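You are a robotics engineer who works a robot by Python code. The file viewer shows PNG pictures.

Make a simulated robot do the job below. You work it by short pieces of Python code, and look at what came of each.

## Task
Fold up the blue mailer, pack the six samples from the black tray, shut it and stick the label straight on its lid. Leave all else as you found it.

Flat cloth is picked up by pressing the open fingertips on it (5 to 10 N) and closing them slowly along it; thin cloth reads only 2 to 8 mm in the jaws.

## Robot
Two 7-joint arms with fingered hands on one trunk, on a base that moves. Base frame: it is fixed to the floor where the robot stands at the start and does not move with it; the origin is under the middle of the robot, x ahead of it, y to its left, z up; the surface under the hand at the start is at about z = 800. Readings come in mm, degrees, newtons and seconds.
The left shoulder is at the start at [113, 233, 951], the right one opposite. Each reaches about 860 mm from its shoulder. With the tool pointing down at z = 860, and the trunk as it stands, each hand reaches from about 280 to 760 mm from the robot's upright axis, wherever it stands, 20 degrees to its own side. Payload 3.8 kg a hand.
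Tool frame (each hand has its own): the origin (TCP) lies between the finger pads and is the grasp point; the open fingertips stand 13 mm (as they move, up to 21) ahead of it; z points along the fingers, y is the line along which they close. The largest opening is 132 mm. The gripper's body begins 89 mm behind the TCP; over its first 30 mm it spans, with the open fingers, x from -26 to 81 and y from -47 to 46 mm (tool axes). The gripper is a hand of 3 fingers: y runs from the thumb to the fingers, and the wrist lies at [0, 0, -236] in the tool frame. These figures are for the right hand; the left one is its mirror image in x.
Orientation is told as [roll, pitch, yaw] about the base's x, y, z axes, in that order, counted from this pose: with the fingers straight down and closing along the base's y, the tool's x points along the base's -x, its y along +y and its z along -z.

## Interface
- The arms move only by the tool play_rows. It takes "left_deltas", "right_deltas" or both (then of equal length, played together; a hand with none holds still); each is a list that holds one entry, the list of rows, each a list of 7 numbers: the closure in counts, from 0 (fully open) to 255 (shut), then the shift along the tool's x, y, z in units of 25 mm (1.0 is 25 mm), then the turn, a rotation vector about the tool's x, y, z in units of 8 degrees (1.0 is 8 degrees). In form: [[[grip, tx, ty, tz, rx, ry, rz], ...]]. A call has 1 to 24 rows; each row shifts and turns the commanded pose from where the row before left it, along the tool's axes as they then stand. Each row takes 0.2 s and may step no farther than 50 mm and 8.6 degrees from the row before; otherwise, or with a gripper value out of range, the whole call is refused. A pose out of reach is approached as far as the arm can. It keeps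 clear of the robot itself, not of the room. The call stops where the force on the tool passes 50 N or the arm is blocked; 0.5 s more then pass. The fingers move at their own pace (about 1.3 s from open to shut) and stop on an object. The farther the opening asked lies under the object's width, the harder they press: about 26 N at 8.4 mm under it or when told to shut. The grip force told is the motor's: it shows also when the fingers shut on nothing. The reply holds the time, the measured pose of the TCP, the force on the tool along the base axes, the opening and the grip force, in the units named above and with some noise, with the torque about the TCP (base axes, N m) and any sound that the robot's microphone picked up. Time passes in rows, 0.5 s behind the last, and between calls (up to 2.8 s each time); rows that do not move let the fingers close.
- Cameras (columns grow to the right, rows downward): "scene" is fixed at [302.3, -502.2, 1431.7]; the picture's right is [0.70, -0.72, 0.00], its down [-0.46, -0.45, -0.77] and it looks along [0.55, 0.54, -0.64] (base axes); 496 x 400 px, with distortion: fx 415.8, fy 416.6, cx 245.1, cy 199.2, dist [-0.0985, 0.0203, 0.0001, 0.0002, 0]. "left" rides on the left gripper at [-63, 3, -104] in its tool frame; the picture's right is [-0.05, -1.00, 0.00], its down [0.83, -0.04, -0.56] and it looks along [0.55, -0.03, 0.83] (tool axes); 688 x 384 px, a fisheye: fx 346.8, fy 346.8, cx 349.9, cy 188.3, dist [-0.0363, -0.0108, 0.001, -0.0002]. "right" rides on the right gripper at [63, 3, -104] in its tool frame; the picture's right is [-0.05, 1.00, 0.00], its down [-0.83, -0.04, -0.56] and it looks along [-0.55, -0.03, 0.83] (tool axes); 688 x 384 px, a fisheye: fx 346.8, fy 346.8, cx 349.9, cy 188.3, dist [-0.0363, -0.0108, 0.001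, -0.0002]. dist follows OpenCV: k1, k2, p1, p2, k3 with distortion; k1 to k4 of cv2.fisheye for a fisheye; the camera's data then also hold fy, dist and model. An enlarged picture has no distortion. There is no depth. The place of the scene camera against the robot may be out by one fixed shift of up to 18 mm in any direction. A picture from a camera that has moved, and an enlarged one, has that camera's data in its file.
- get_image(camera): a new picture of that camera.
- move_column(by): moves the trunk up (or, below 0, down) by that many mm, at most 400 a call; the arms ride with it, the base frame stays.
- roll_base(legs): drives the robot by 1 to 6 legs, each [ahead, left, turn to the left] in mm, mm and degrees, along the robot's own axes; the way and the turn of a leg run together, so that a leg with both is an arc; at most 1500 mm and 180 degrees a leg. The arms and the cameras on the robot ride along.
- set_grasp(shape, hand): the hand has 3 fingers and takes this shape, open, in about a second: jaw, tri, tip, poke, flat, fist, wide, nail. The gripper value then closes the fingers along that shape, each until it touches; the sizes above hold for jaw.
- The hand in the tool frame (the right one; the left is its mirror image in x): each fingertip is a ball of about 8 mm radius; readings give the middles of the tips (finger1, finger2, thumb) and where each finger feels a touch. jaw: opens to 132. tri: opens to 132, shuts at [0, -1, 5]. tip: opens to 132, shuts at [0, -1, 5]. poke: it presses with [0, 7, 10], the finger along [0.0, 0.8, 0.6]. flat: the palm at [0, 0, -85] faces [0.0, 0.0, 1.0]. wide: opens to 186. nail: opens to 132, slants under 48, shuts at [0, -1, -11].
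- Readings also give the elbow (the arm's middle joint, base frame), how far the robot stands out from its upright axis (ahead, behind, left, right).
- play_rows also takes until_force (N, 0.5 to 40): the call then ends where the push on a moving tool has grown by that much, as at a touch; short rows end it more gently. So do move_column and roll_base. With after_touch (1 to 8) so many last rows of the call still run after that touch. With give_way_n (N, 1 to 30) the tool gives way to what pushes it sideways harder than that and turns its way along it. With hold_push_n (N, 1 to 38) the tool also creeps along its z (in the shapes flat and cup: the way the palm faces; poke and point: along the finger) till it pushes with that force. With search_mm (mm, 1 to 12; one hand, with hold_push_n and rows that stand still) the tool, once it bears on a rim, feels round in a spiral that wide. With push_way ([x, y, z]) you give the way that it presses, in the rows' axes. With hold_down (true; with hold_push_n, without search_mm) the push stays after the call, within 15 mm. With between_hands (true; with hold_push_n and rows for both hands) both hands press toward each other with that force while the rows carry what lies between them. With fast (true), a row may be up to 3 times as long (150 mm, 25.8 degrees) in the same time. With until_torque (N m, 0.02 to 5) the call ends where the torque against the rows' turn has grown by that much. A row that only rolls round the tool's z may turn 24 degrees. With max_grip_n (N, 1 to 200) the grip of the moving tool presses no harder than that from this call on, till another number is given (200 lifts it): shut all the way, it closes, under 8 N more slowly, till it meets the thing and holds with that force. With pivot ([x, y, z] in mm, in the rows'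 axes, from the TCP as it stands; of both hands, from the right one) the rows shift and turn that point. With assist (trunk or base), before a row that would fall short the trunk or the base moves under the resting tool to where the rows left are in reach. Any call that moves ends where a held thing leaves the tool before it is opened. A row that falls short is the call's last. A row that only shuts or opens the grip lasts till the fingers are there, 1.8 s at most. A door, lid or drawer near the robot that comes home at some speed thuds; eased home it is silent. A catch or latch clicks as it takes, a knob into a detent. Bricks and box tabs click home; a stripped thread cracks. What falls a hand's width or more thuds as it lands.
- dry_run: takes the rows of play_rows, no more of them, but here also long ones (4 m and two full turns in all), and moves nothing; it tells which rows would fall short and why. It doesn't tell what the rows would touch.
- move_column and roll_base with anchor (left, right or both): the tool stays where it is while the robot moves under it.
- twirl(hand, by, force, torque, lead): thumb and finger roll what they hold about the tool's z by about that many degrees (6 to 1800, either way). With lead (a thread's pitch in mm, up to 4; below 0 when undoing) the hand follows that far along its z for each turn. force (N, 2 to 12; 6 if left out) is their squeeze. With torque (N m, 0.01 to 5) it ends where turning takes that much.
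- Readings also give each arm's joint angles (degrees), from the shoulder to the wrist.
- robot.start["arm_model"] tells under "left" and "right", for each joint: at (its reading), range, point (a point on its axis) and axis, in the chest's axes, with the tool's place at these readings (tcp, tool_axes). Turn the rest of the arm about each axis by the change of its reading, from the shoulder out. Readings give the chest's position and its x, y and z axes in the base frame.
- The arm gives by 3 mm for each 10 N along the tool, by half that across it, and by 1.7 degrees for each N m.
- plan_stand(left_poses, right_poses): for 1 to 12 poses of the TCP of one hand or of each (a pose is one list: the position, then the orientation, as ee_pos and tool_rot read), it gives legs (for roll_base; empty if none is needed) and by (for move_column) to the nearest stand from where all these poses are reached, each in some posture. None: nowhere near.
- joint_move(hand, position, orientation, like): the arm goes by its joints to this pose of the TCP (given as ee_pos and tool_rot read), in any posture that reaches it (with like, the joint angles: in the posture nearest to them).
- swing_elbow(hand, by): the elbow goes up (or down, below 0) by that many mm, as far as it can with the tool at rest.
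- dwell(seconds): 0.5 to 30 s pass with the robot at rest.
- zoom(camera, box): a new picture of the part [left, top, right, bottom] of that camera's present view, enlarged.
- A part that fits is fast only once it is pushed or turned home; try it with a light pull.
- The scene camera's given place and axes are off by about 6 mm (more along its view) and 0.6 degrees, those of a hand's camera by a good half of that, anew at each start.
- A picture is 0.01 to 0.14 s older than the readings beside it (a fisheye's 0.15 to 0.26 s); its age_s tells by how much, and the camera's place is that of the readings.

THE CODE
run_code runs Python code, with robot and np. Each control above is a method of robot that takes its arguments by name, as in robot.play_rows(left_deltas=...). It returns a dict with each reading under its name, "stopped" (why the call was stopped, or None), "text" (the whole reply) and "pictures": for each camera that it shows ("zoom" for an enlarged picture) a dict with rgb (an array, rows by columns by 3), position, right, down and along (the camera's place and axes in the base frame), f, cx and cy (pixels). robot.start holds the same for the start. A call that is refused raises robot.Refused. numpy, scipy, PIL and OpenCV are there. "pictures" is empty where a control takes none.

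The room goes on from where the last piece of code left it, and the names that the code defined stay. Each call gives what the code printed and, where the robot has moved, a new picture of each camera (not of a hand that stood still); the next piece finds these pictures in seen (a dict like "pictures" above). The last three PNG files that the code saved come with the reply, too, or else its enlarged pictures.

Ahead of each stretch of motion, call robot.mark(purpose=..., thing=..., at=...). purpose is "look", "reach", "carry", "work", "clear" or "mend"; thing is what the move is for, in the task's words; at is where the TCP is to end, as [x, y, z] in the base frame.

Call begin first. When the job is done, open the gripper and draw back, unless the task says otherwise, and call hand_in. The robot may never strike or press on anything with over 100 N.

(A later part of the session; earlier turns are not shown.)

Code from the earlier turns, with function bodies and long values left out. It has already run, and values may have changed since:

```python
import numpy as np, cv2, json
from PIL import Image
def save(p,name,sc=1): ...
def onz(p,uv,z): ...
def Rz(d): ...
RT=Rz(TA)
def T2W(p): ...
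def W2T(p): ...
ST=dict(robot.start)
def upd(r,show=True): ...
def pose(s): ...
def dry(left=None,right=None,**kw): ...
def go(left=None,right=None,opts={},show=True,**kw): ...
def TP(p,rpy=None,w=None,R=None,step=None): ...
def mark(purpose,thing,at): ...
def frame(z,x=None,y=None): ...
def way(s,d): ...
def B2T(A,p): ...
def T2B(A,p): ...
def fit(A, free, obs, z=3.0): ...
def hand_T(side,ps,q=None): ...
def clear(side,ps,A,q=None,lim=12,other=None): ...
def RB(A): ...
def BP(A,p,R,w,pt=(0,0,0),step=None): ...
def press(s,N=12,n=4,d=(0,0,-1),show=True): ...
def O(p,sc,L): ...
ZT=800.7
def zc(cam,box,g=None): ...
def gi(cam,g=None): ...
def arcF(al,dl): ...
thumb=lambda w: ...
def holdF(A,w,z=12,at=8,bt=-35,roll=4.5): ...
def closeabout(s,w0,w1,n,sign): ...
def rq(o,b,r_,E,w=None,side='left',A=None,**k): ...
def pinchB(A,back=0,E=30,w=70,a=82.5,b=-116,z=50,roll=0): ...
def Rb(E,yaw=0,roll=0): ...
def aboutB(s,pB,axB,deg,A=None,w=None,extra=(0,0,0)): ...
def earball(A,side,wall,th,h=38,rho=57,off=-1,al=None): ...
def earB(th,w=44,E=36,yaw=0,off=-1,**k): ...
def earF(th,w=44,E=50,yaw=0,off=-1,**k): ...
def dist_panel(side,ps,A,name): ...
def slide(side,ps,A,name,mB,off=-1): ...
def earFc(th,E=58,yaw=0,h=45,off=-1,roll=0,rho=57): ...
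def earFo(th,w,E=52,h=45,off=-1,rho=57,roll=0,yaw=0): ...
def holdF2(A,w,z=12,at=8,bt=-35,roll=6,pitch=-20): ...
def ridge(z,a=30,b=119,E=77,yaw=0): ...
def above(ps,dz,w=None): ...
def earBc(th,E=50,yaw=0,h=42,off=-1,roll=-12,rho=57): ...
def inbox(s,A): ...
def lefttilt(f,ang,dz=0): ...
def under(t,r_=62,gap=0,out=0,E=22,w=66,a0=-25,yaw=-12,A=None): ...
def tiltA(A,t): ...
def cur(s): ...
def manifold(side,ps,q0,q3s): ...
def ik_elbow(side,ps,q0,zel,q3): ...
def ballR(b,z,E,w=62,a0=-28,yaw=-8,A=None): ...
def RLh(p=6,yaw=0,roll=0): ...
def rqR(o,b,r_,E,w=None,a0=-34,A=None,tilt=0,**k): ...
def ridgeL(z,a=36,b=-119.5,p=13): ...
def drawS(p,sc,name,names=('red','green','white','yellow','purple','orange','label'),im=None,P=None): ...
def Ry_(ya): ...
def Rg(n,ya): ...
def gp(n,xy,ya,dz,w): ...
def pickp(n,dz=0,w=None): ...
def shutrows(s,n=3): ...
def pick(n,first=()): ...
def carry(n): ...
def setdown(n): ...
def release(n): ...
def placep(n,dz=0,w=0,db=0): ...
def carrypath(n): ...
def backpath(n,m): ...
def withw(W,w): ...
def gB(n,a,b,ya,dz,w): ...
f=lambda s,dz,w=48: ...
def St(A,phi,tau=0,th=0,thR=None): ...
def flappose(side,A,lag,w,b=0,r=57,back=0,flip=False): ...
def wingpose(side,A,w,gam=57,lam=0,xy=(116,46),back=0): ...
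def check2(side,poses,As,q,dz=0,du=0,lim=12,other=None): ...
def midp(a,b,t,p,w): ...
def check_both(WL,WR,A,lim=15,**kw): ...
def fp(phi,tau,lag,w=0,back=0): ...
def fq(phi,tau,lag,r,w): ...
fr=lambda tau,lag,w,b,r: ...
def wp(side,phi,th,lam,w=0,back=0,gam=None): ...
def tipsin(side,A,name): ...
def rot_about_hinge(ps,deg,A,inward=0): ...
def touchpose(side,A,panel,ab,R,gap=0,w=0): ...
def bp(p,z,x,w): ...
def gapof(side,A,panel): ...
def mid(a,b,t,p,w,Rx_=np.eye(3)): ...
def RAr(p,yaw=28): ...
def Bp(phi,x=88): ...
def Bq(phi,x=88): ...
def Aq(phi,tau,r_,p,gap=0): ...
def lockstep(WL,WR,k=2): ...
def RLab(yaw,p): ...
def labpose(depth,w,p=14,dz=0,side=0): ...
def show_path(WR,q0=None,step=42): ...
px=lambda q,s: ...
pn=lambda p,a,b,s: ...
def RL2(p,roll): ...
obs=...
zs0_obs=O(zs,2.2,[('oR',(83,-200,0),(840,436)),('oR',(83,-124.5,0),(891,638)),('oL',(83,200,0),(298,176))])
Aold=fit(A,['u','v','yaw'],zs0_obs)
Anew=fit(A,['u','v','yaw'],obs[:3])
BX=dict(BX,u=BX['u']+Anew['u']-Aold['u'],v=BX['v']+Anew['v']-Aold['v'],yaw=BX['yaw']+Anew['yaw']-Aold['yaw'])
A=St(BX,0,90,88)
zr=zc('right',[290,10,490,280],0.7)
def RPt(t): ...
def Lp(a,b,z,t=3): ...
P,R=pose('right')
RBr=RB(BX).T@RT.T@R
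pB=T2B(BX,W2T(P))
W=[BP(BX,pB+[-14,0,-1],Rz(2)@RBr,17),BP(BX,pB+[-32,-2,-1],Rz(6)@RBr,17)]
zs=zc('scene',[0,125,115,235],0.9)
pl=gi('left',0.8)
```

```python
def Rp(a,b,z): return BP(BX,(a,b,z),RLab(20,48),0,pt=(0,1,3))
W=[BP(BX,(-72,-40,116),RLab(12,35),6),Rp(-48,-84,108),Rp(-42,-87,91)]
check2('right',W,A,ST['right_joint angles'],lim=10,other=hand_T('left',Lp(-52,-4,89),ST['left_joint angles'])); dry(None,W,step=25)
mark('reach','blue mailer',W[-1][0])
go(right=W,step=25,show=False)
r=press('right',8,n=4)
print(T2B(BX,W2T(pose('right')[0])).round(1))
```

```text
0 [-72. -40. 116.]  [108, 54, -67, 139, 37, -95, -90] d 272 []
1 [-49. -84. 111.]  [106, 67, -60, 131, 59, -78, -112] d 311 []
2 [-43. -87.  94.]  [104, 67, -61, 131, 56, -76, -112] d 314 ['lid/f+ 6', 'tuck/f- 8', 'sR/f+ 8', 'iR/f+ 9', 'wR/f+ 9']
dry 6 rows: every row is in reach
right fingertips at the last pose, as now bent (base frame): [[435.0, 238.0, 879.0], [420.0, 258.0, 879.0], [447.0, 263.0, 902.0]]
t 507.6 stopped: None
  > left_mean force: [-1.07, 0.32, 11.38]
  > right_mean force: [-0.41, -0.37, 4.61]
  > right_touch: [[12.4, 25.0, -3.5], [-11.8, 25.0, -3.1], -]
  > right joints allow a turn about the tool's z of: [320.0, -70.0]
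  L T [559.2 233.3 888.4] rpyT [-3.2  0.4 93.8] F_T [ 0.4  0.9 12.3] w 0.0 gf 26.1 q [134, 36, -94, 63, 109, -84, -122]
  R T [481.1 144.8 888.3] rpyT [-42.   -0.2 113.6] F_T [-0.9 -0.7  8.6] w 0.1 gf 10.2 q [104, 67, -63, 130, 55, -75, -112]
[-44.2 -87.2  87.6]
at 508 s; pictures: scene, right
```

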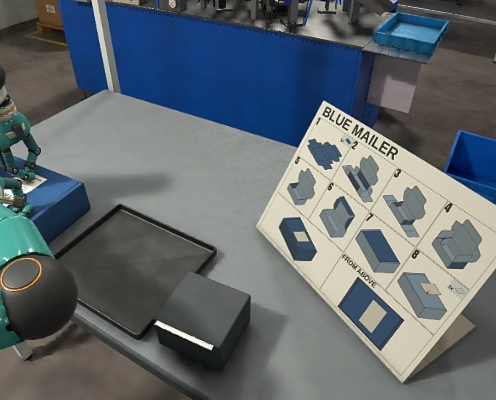

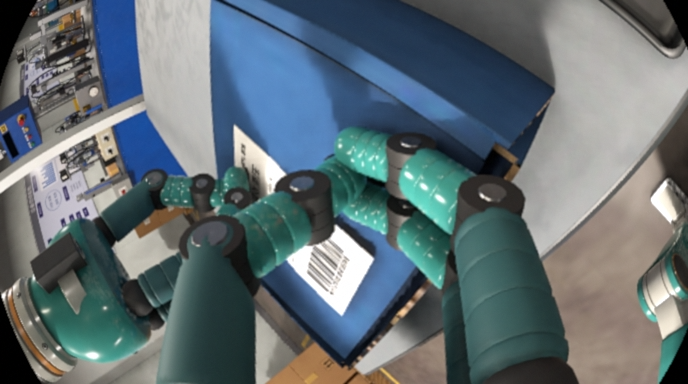

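```python
def stroke(pts,N=5,stepmm=11):
    P,R=pose('left'); p=T2B(BX,W2T(P)); rows=[]
    for q in pts:
        q=np.array([q[0],q[1],p[2]+(q[0]-p[0])*0.025]); n=int(np.ceil(np.linalg.norm(q-p)/stepmm)); d=R.T@RT@RB(BX)@((q-p)/n)/25
        rows+=[[255,*map(float,d),0,0,0]]*n; p=q
    print(len(rows),'rows'); mark('work','label',T2W(B2T(BX,p)))
    return upd(robot.play_rows(left_deltas=[rows],hold_push_n=N,push_way=way('left',(0,0,-1))))
r=stroke([(-52,-4)],N=5,stepmm=8)
print(T2B(BX,W2T(pose('left')[0])).round(1))
pl=gi('left',0.8); save(pl,'l.png',1.6)
zr=zc('right',[200,100,420,330],0.8); save(zr,'z1.png',1.4)
```

```text
12 rows
t 510.5 stopped: None
  > right_touch: [[12.0, 24.7, -3.1], [-11.0, 25.4, -3.1], -]
  > left joints allow a turn about the tool's z of: [70.0, -300.0]
  L T [470.1 228.1 886. ] rpyT [-3.1  0.3 93.7] F_T [0.1 1.  4. ] w 0.0 gf 26.5 q [136, 44, -92, 90, 107, -81, -103]
  R T [481.2 144.9 888.3] rpyT [-41.8  -0.2 113.4] F_T [-3.1 -0.1  8.6] w 0.1 gf 10.3 q [104, 67, -63, 130, 55, -75, -112]
[-50.1  -3.4  85.3]
at 510 s; pictures: scene, left, l.png, z1.png
```

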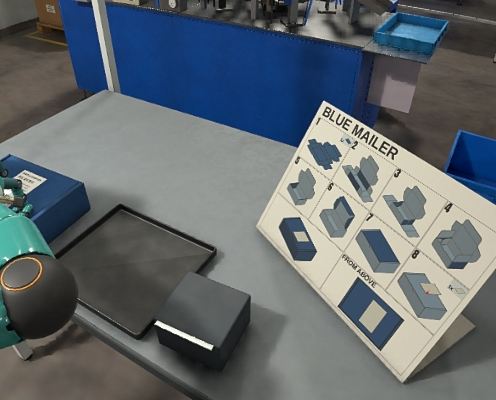

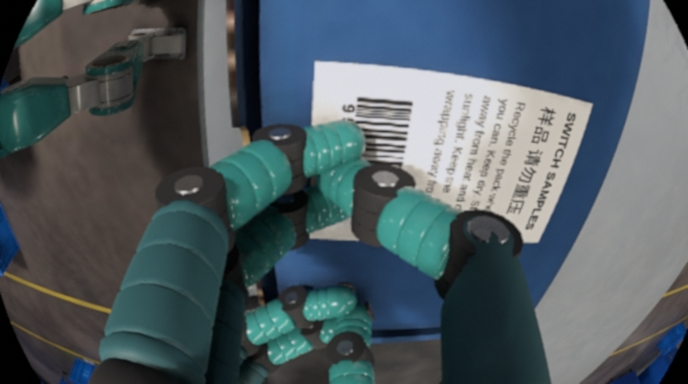

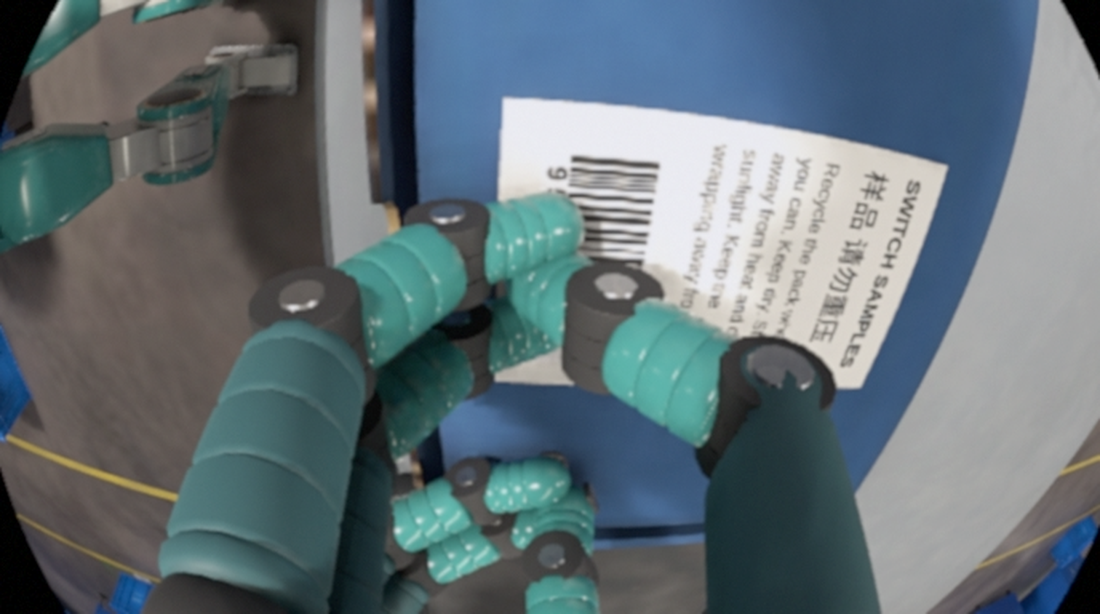

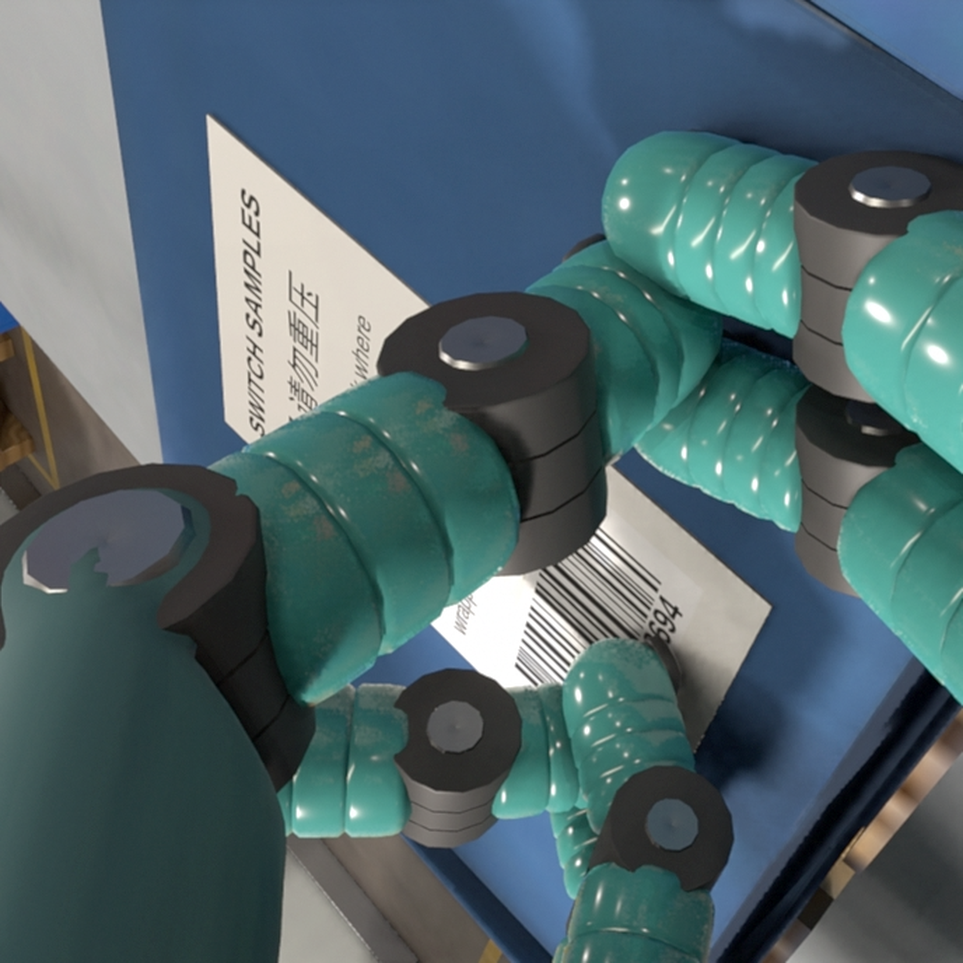

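```python
oth=hand_T('right',cur('right'),ST['right_joint angles'])
c=[clear('left',Lp(a,-23,88),A,ST['left_joint angles'],-5,oth) for a in (-52,-30,0)]; print(c)
if not any('HAND' in x and float(x.split()[-1])<10 for y in c for x in y):
    r=stroke([(-51,14),(41,14),(41,-23),(-51,-23)],N=5,stepmm=12)
    print(T2B(BX,W2T(pose('left')[0])).round(1))
```

```text
[['HAND palm/palm 24'], ['HAND f+tip/f-tip 27'], ['HAND f+/th 30']]
22 rows
t 515.4 stopped: None
  > right_touch: [[11.9, 24.2, -2.8], [-10.7, 25.3, -2.9], -]
  > left joints allow a turn about the tool's z of: [70.0, -300.0]
  L T [470.3 208.8 886.1] rpyT [-3.   0.2 93.9] F_T [ 1.8 -0.4  4.1] w 0.0 gf 25.8 q [133, 40, -86, 87, 104, -85, -102]
  R T [481.3 144.8 888.3] rpyT [-41.8  -0.2 113.4] F_T [-2.6 -1.   9.3] w 0.1 gf 9.7 q [104, 67, -63, 130, 55, -75, -112]
[-51.  -22.7  85.4]
at 515 s; pictures: scene, left
```

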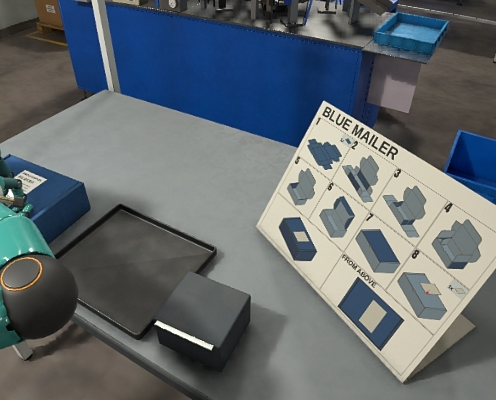

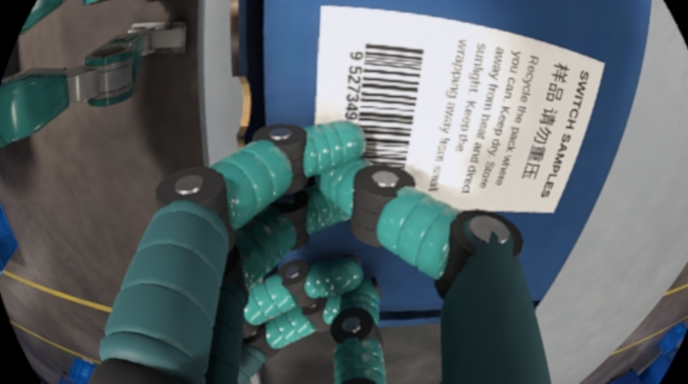

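```python
l0=cur('left'); r0=cur('right')
WL=[(l0[0]+T2W([0,2,25]),l0[1],255),BP(BX,(-35,45,175),RPt(6),60),BP(BX,(-20,110,250),RPt(10),132)]
WR=[(r0[0]+T2W([-2,-3,25]),r0[1],255),TP([478,80,965],R=RLab(20,50),w=60),TP([480,10,1010],R=RLab(14,52),w=132)]
check_both(WL,WR,A,lim=15,step=40); dry(WL,WR,step=40)
mark('clear','blue mailer',WL[-1][0])
r=go(WL,WR,step=40)
zl=zc('left',[150,60,470,384],0.8); save(zl,'z1.png',1.5)
zr=zc('right',[250,150,560,384],0.7); save(zr,'z2.png',1.5)
zs=zc('scene',[0,125,130,260],0.7); save(zs,'z3.png',2.2)
```

```text
0 [-51. -21. 103.] [-44. -88. 103.]  ['lid/f-tip 11', 'HAND palm/palm 26'] ['lid/f+tip 9', 'lid/f+ 14']
1 [-48.  -8. 132.] [ -47. -101.  129.]  [] []
2 [-41.  23. 156.] [ -50. -131.  150.]  [] []
3 [-34.  51. 181.] [ -52. -159.  169.]  [] []
4 [-28.  75. 208.] [ -53. -184.  187.]  [] []
5 [-23.  99. 236.] [ -54. -209.  202.]  [] []
6 [-20. 110. 250.] [ -54. -222.  209.]  [] []
[ 144.   60.  -81.   88.  108.  -99. -117.] [ 112.   89.  -52.  126.   84.  -80. -127.]
dry 7 rows: every row is in reach
left fingertips at the last pose, as now bent (base frame): [[395.0, 459.0, 1047.0], [403.0, 437.0, 1047.0], [399.0, 448.0, 1049.0]]
right fingertips at the last pose, as now bent (base frame): [[470.0, 112.0, 1003.0], [459.0, 133.0, 1003.0], [468.0, 124.0, 1008.0]]
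t 517.9 stopped: None
  > left joints allow a turn about the tool's z of: [50.0, -300.0]
  > right joints allow a turn about the tool's z of: [300.0, -40.0]
  L T [ 494.9  342.6 1050.5] rpyT [-9.9 -0.1 93.3] F_T [ 0.2 -0.4 -0.3] w 131.6 gf 0.0 q [144, 60, -81, 88, 108, -98, -117]
  R T [ 480.    11.4 1008.9] rpyT [-3.810e+01 -1.000e-01  1.042e+02] F_T [-0.9 -0.5 -0.5] w 131.2 gf 0.0 q [111, 89, -51, 126, 84, -80, -126]
at 518 s; pictures: scene, right, left, z1.png, z2.png, z3.png
```

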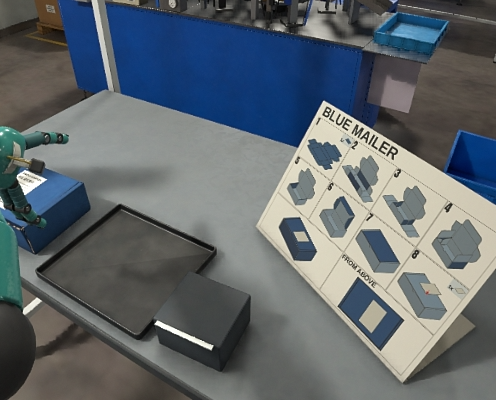

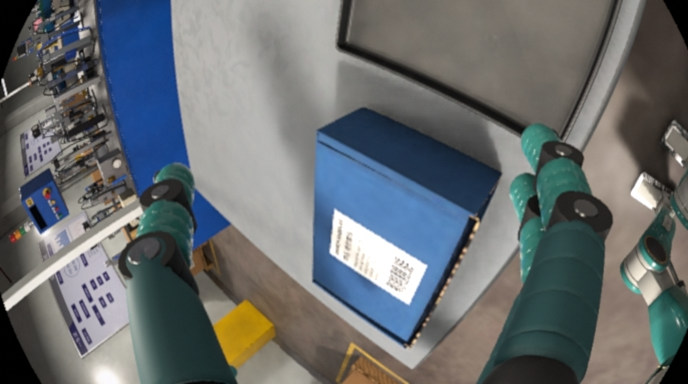

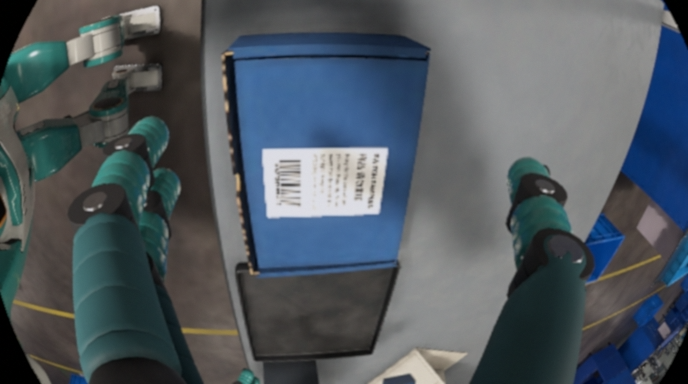

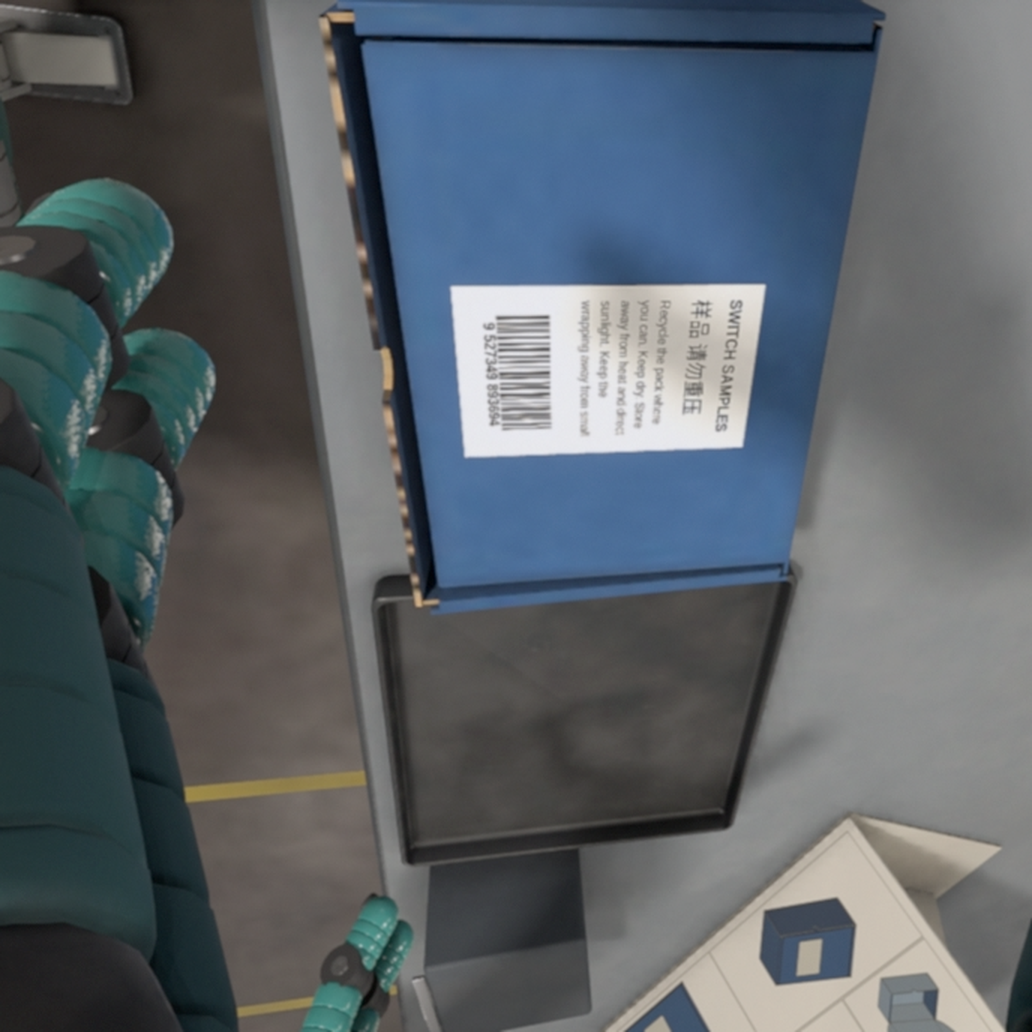

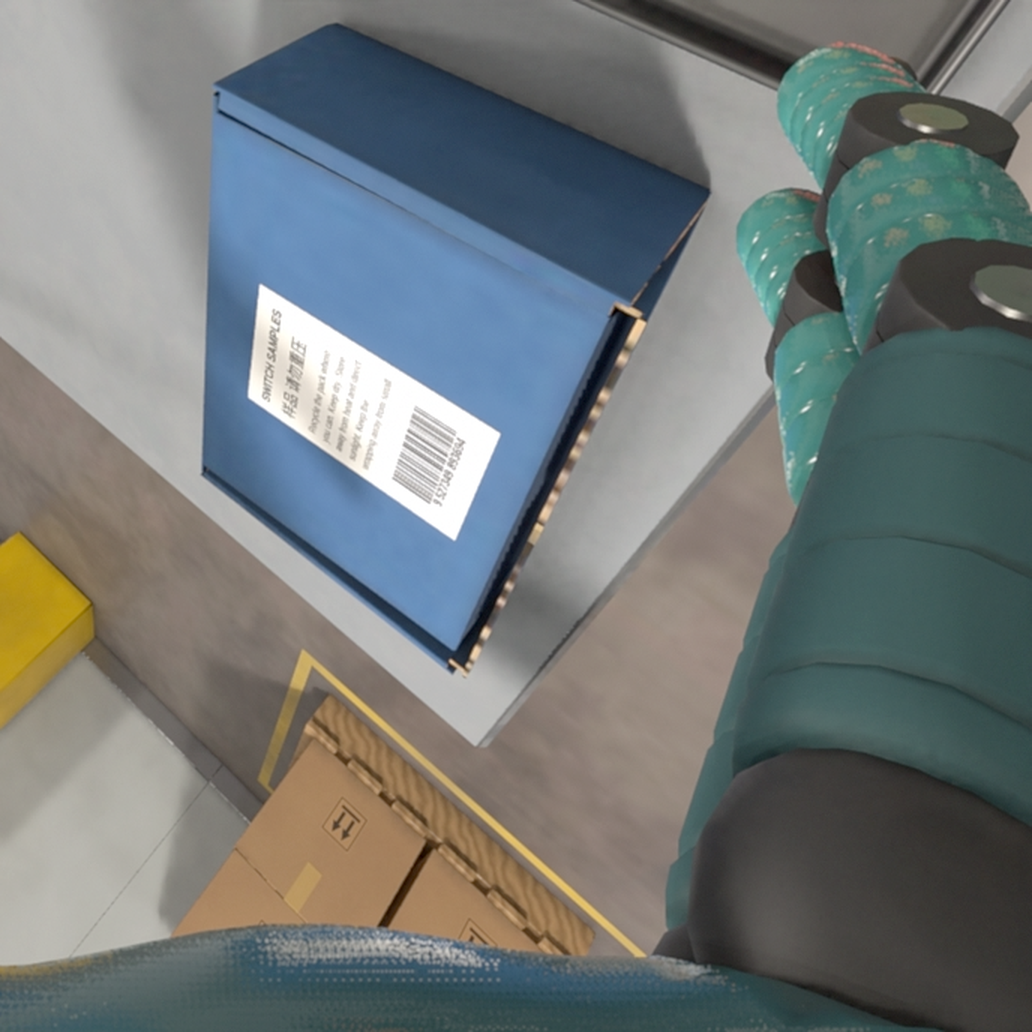

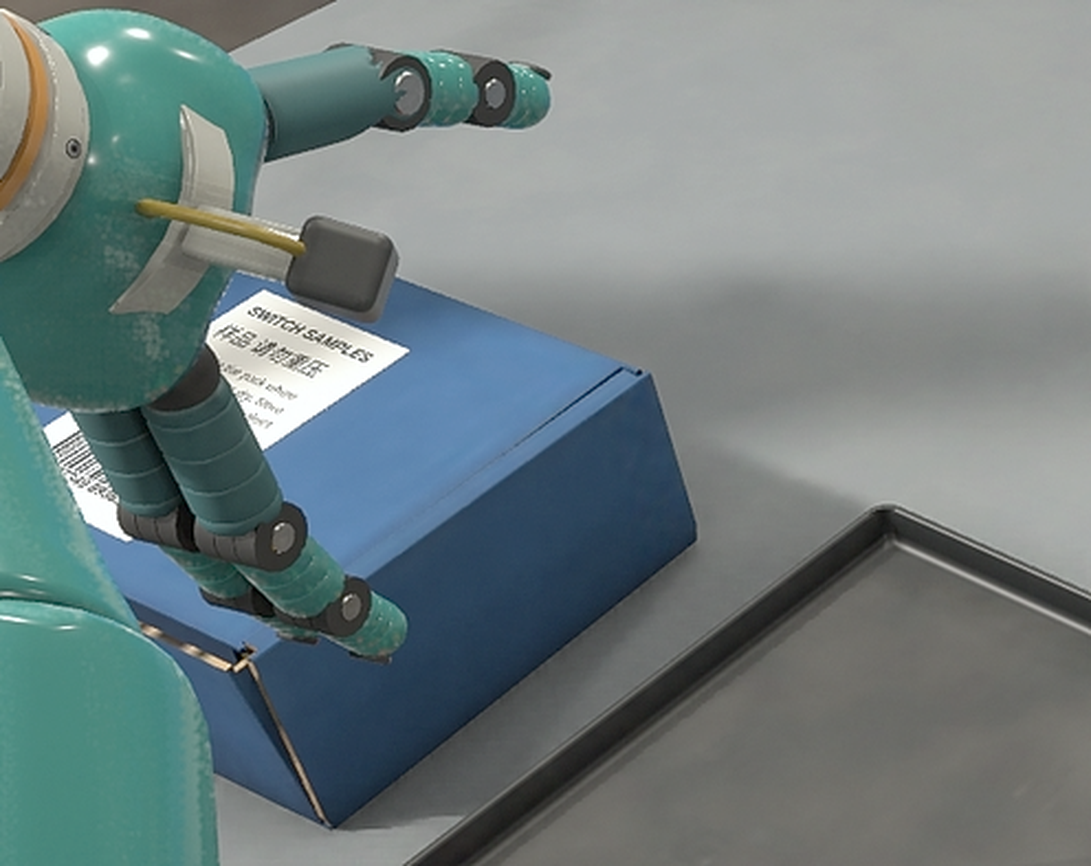

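```python
Q=lambda qs,z:np.array([T2B(BX,W2T(onz(zl,px(q,1.5),ZT+z)))[:2] for q in qs])
lab=Q([(450,286),(765,285),(742,447),(465,457)],80); lid=Q([(364,43),(873,52),(783,563),(438,588)],80)
def axes(C):
    e=C[1]-C[0]+C[2]-C[3]; f=C[0]-C[3]+C[1]-C[2]; return C.mean(0).round(1),round(np.degrees(np.arctan2(e[1],e[0])),1),round(np.degrees(np.arctan2(-f[0],f[1])),1),round(np.linalg.norm(e)/2),round(np.linalg.norm(f)/2)
print('label',axes(lab)); print('lid',axes(lid))
upd(robot.dwell(seconds=5),False)
zr2=zc('right',[250,150,560,384],0.7); save(zr2,'z2.png',1.2)
a=robot.start['pictures']['scene']['rgb']; b=robot.get_image(camera='scene')['pictures']['scene']['rgb']
Image.fromarray(np.hstack([a,b])).resize((1488,600),Image.LANCZOS).save('cmp.png')
```

```text
label (array([-5.2, -5.6]), np.float64(-2.3), np.float64(-1.0), 114, 76)
lid (array([-0.3, -1. ]), np.float64(-1.1), np.float64(-0.3), 159, 230)
at 523 s; pictures: scene, z2.png, cmp.png
```

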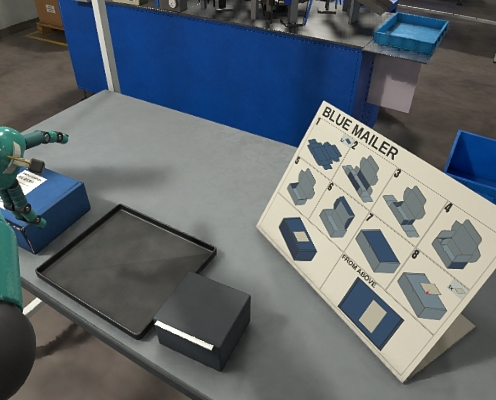

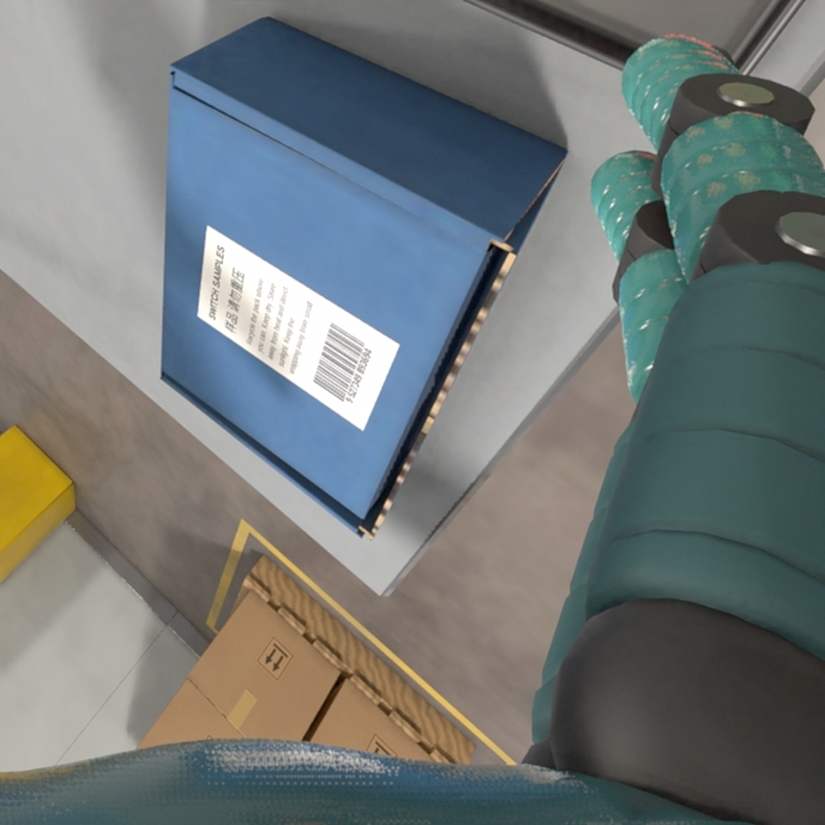

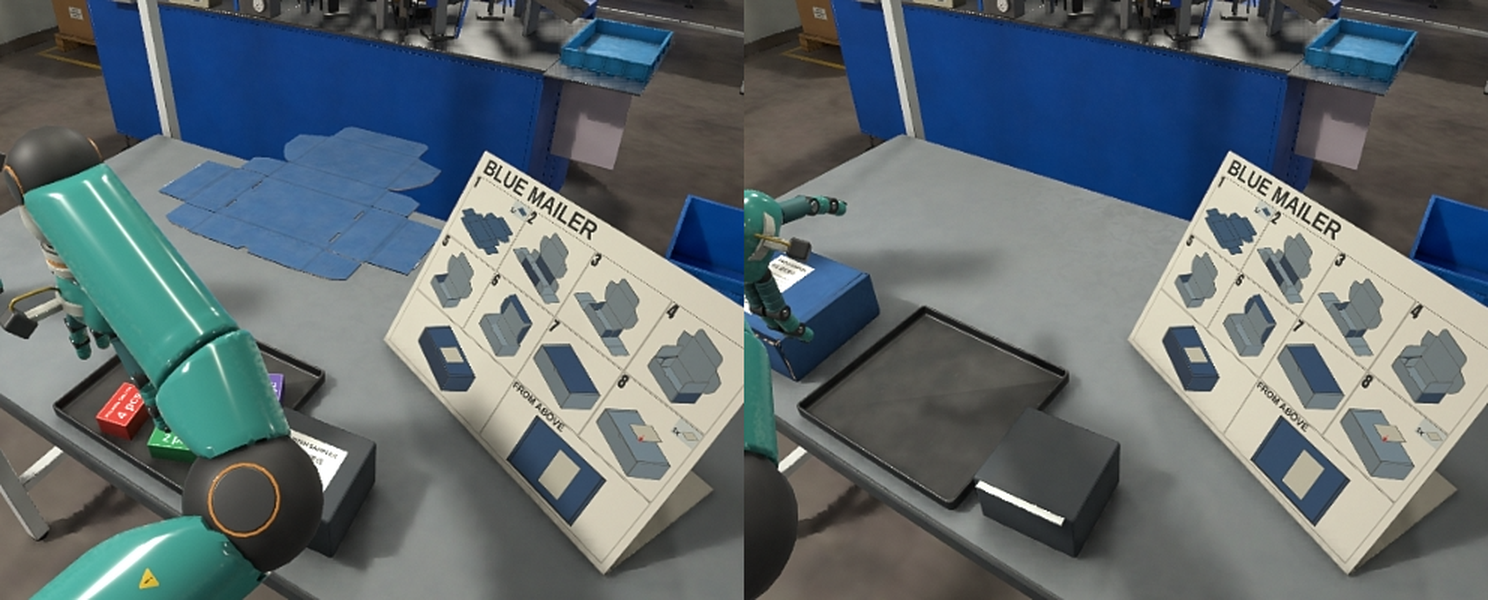

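Request:
hand_in()

```text
Handed in.
```

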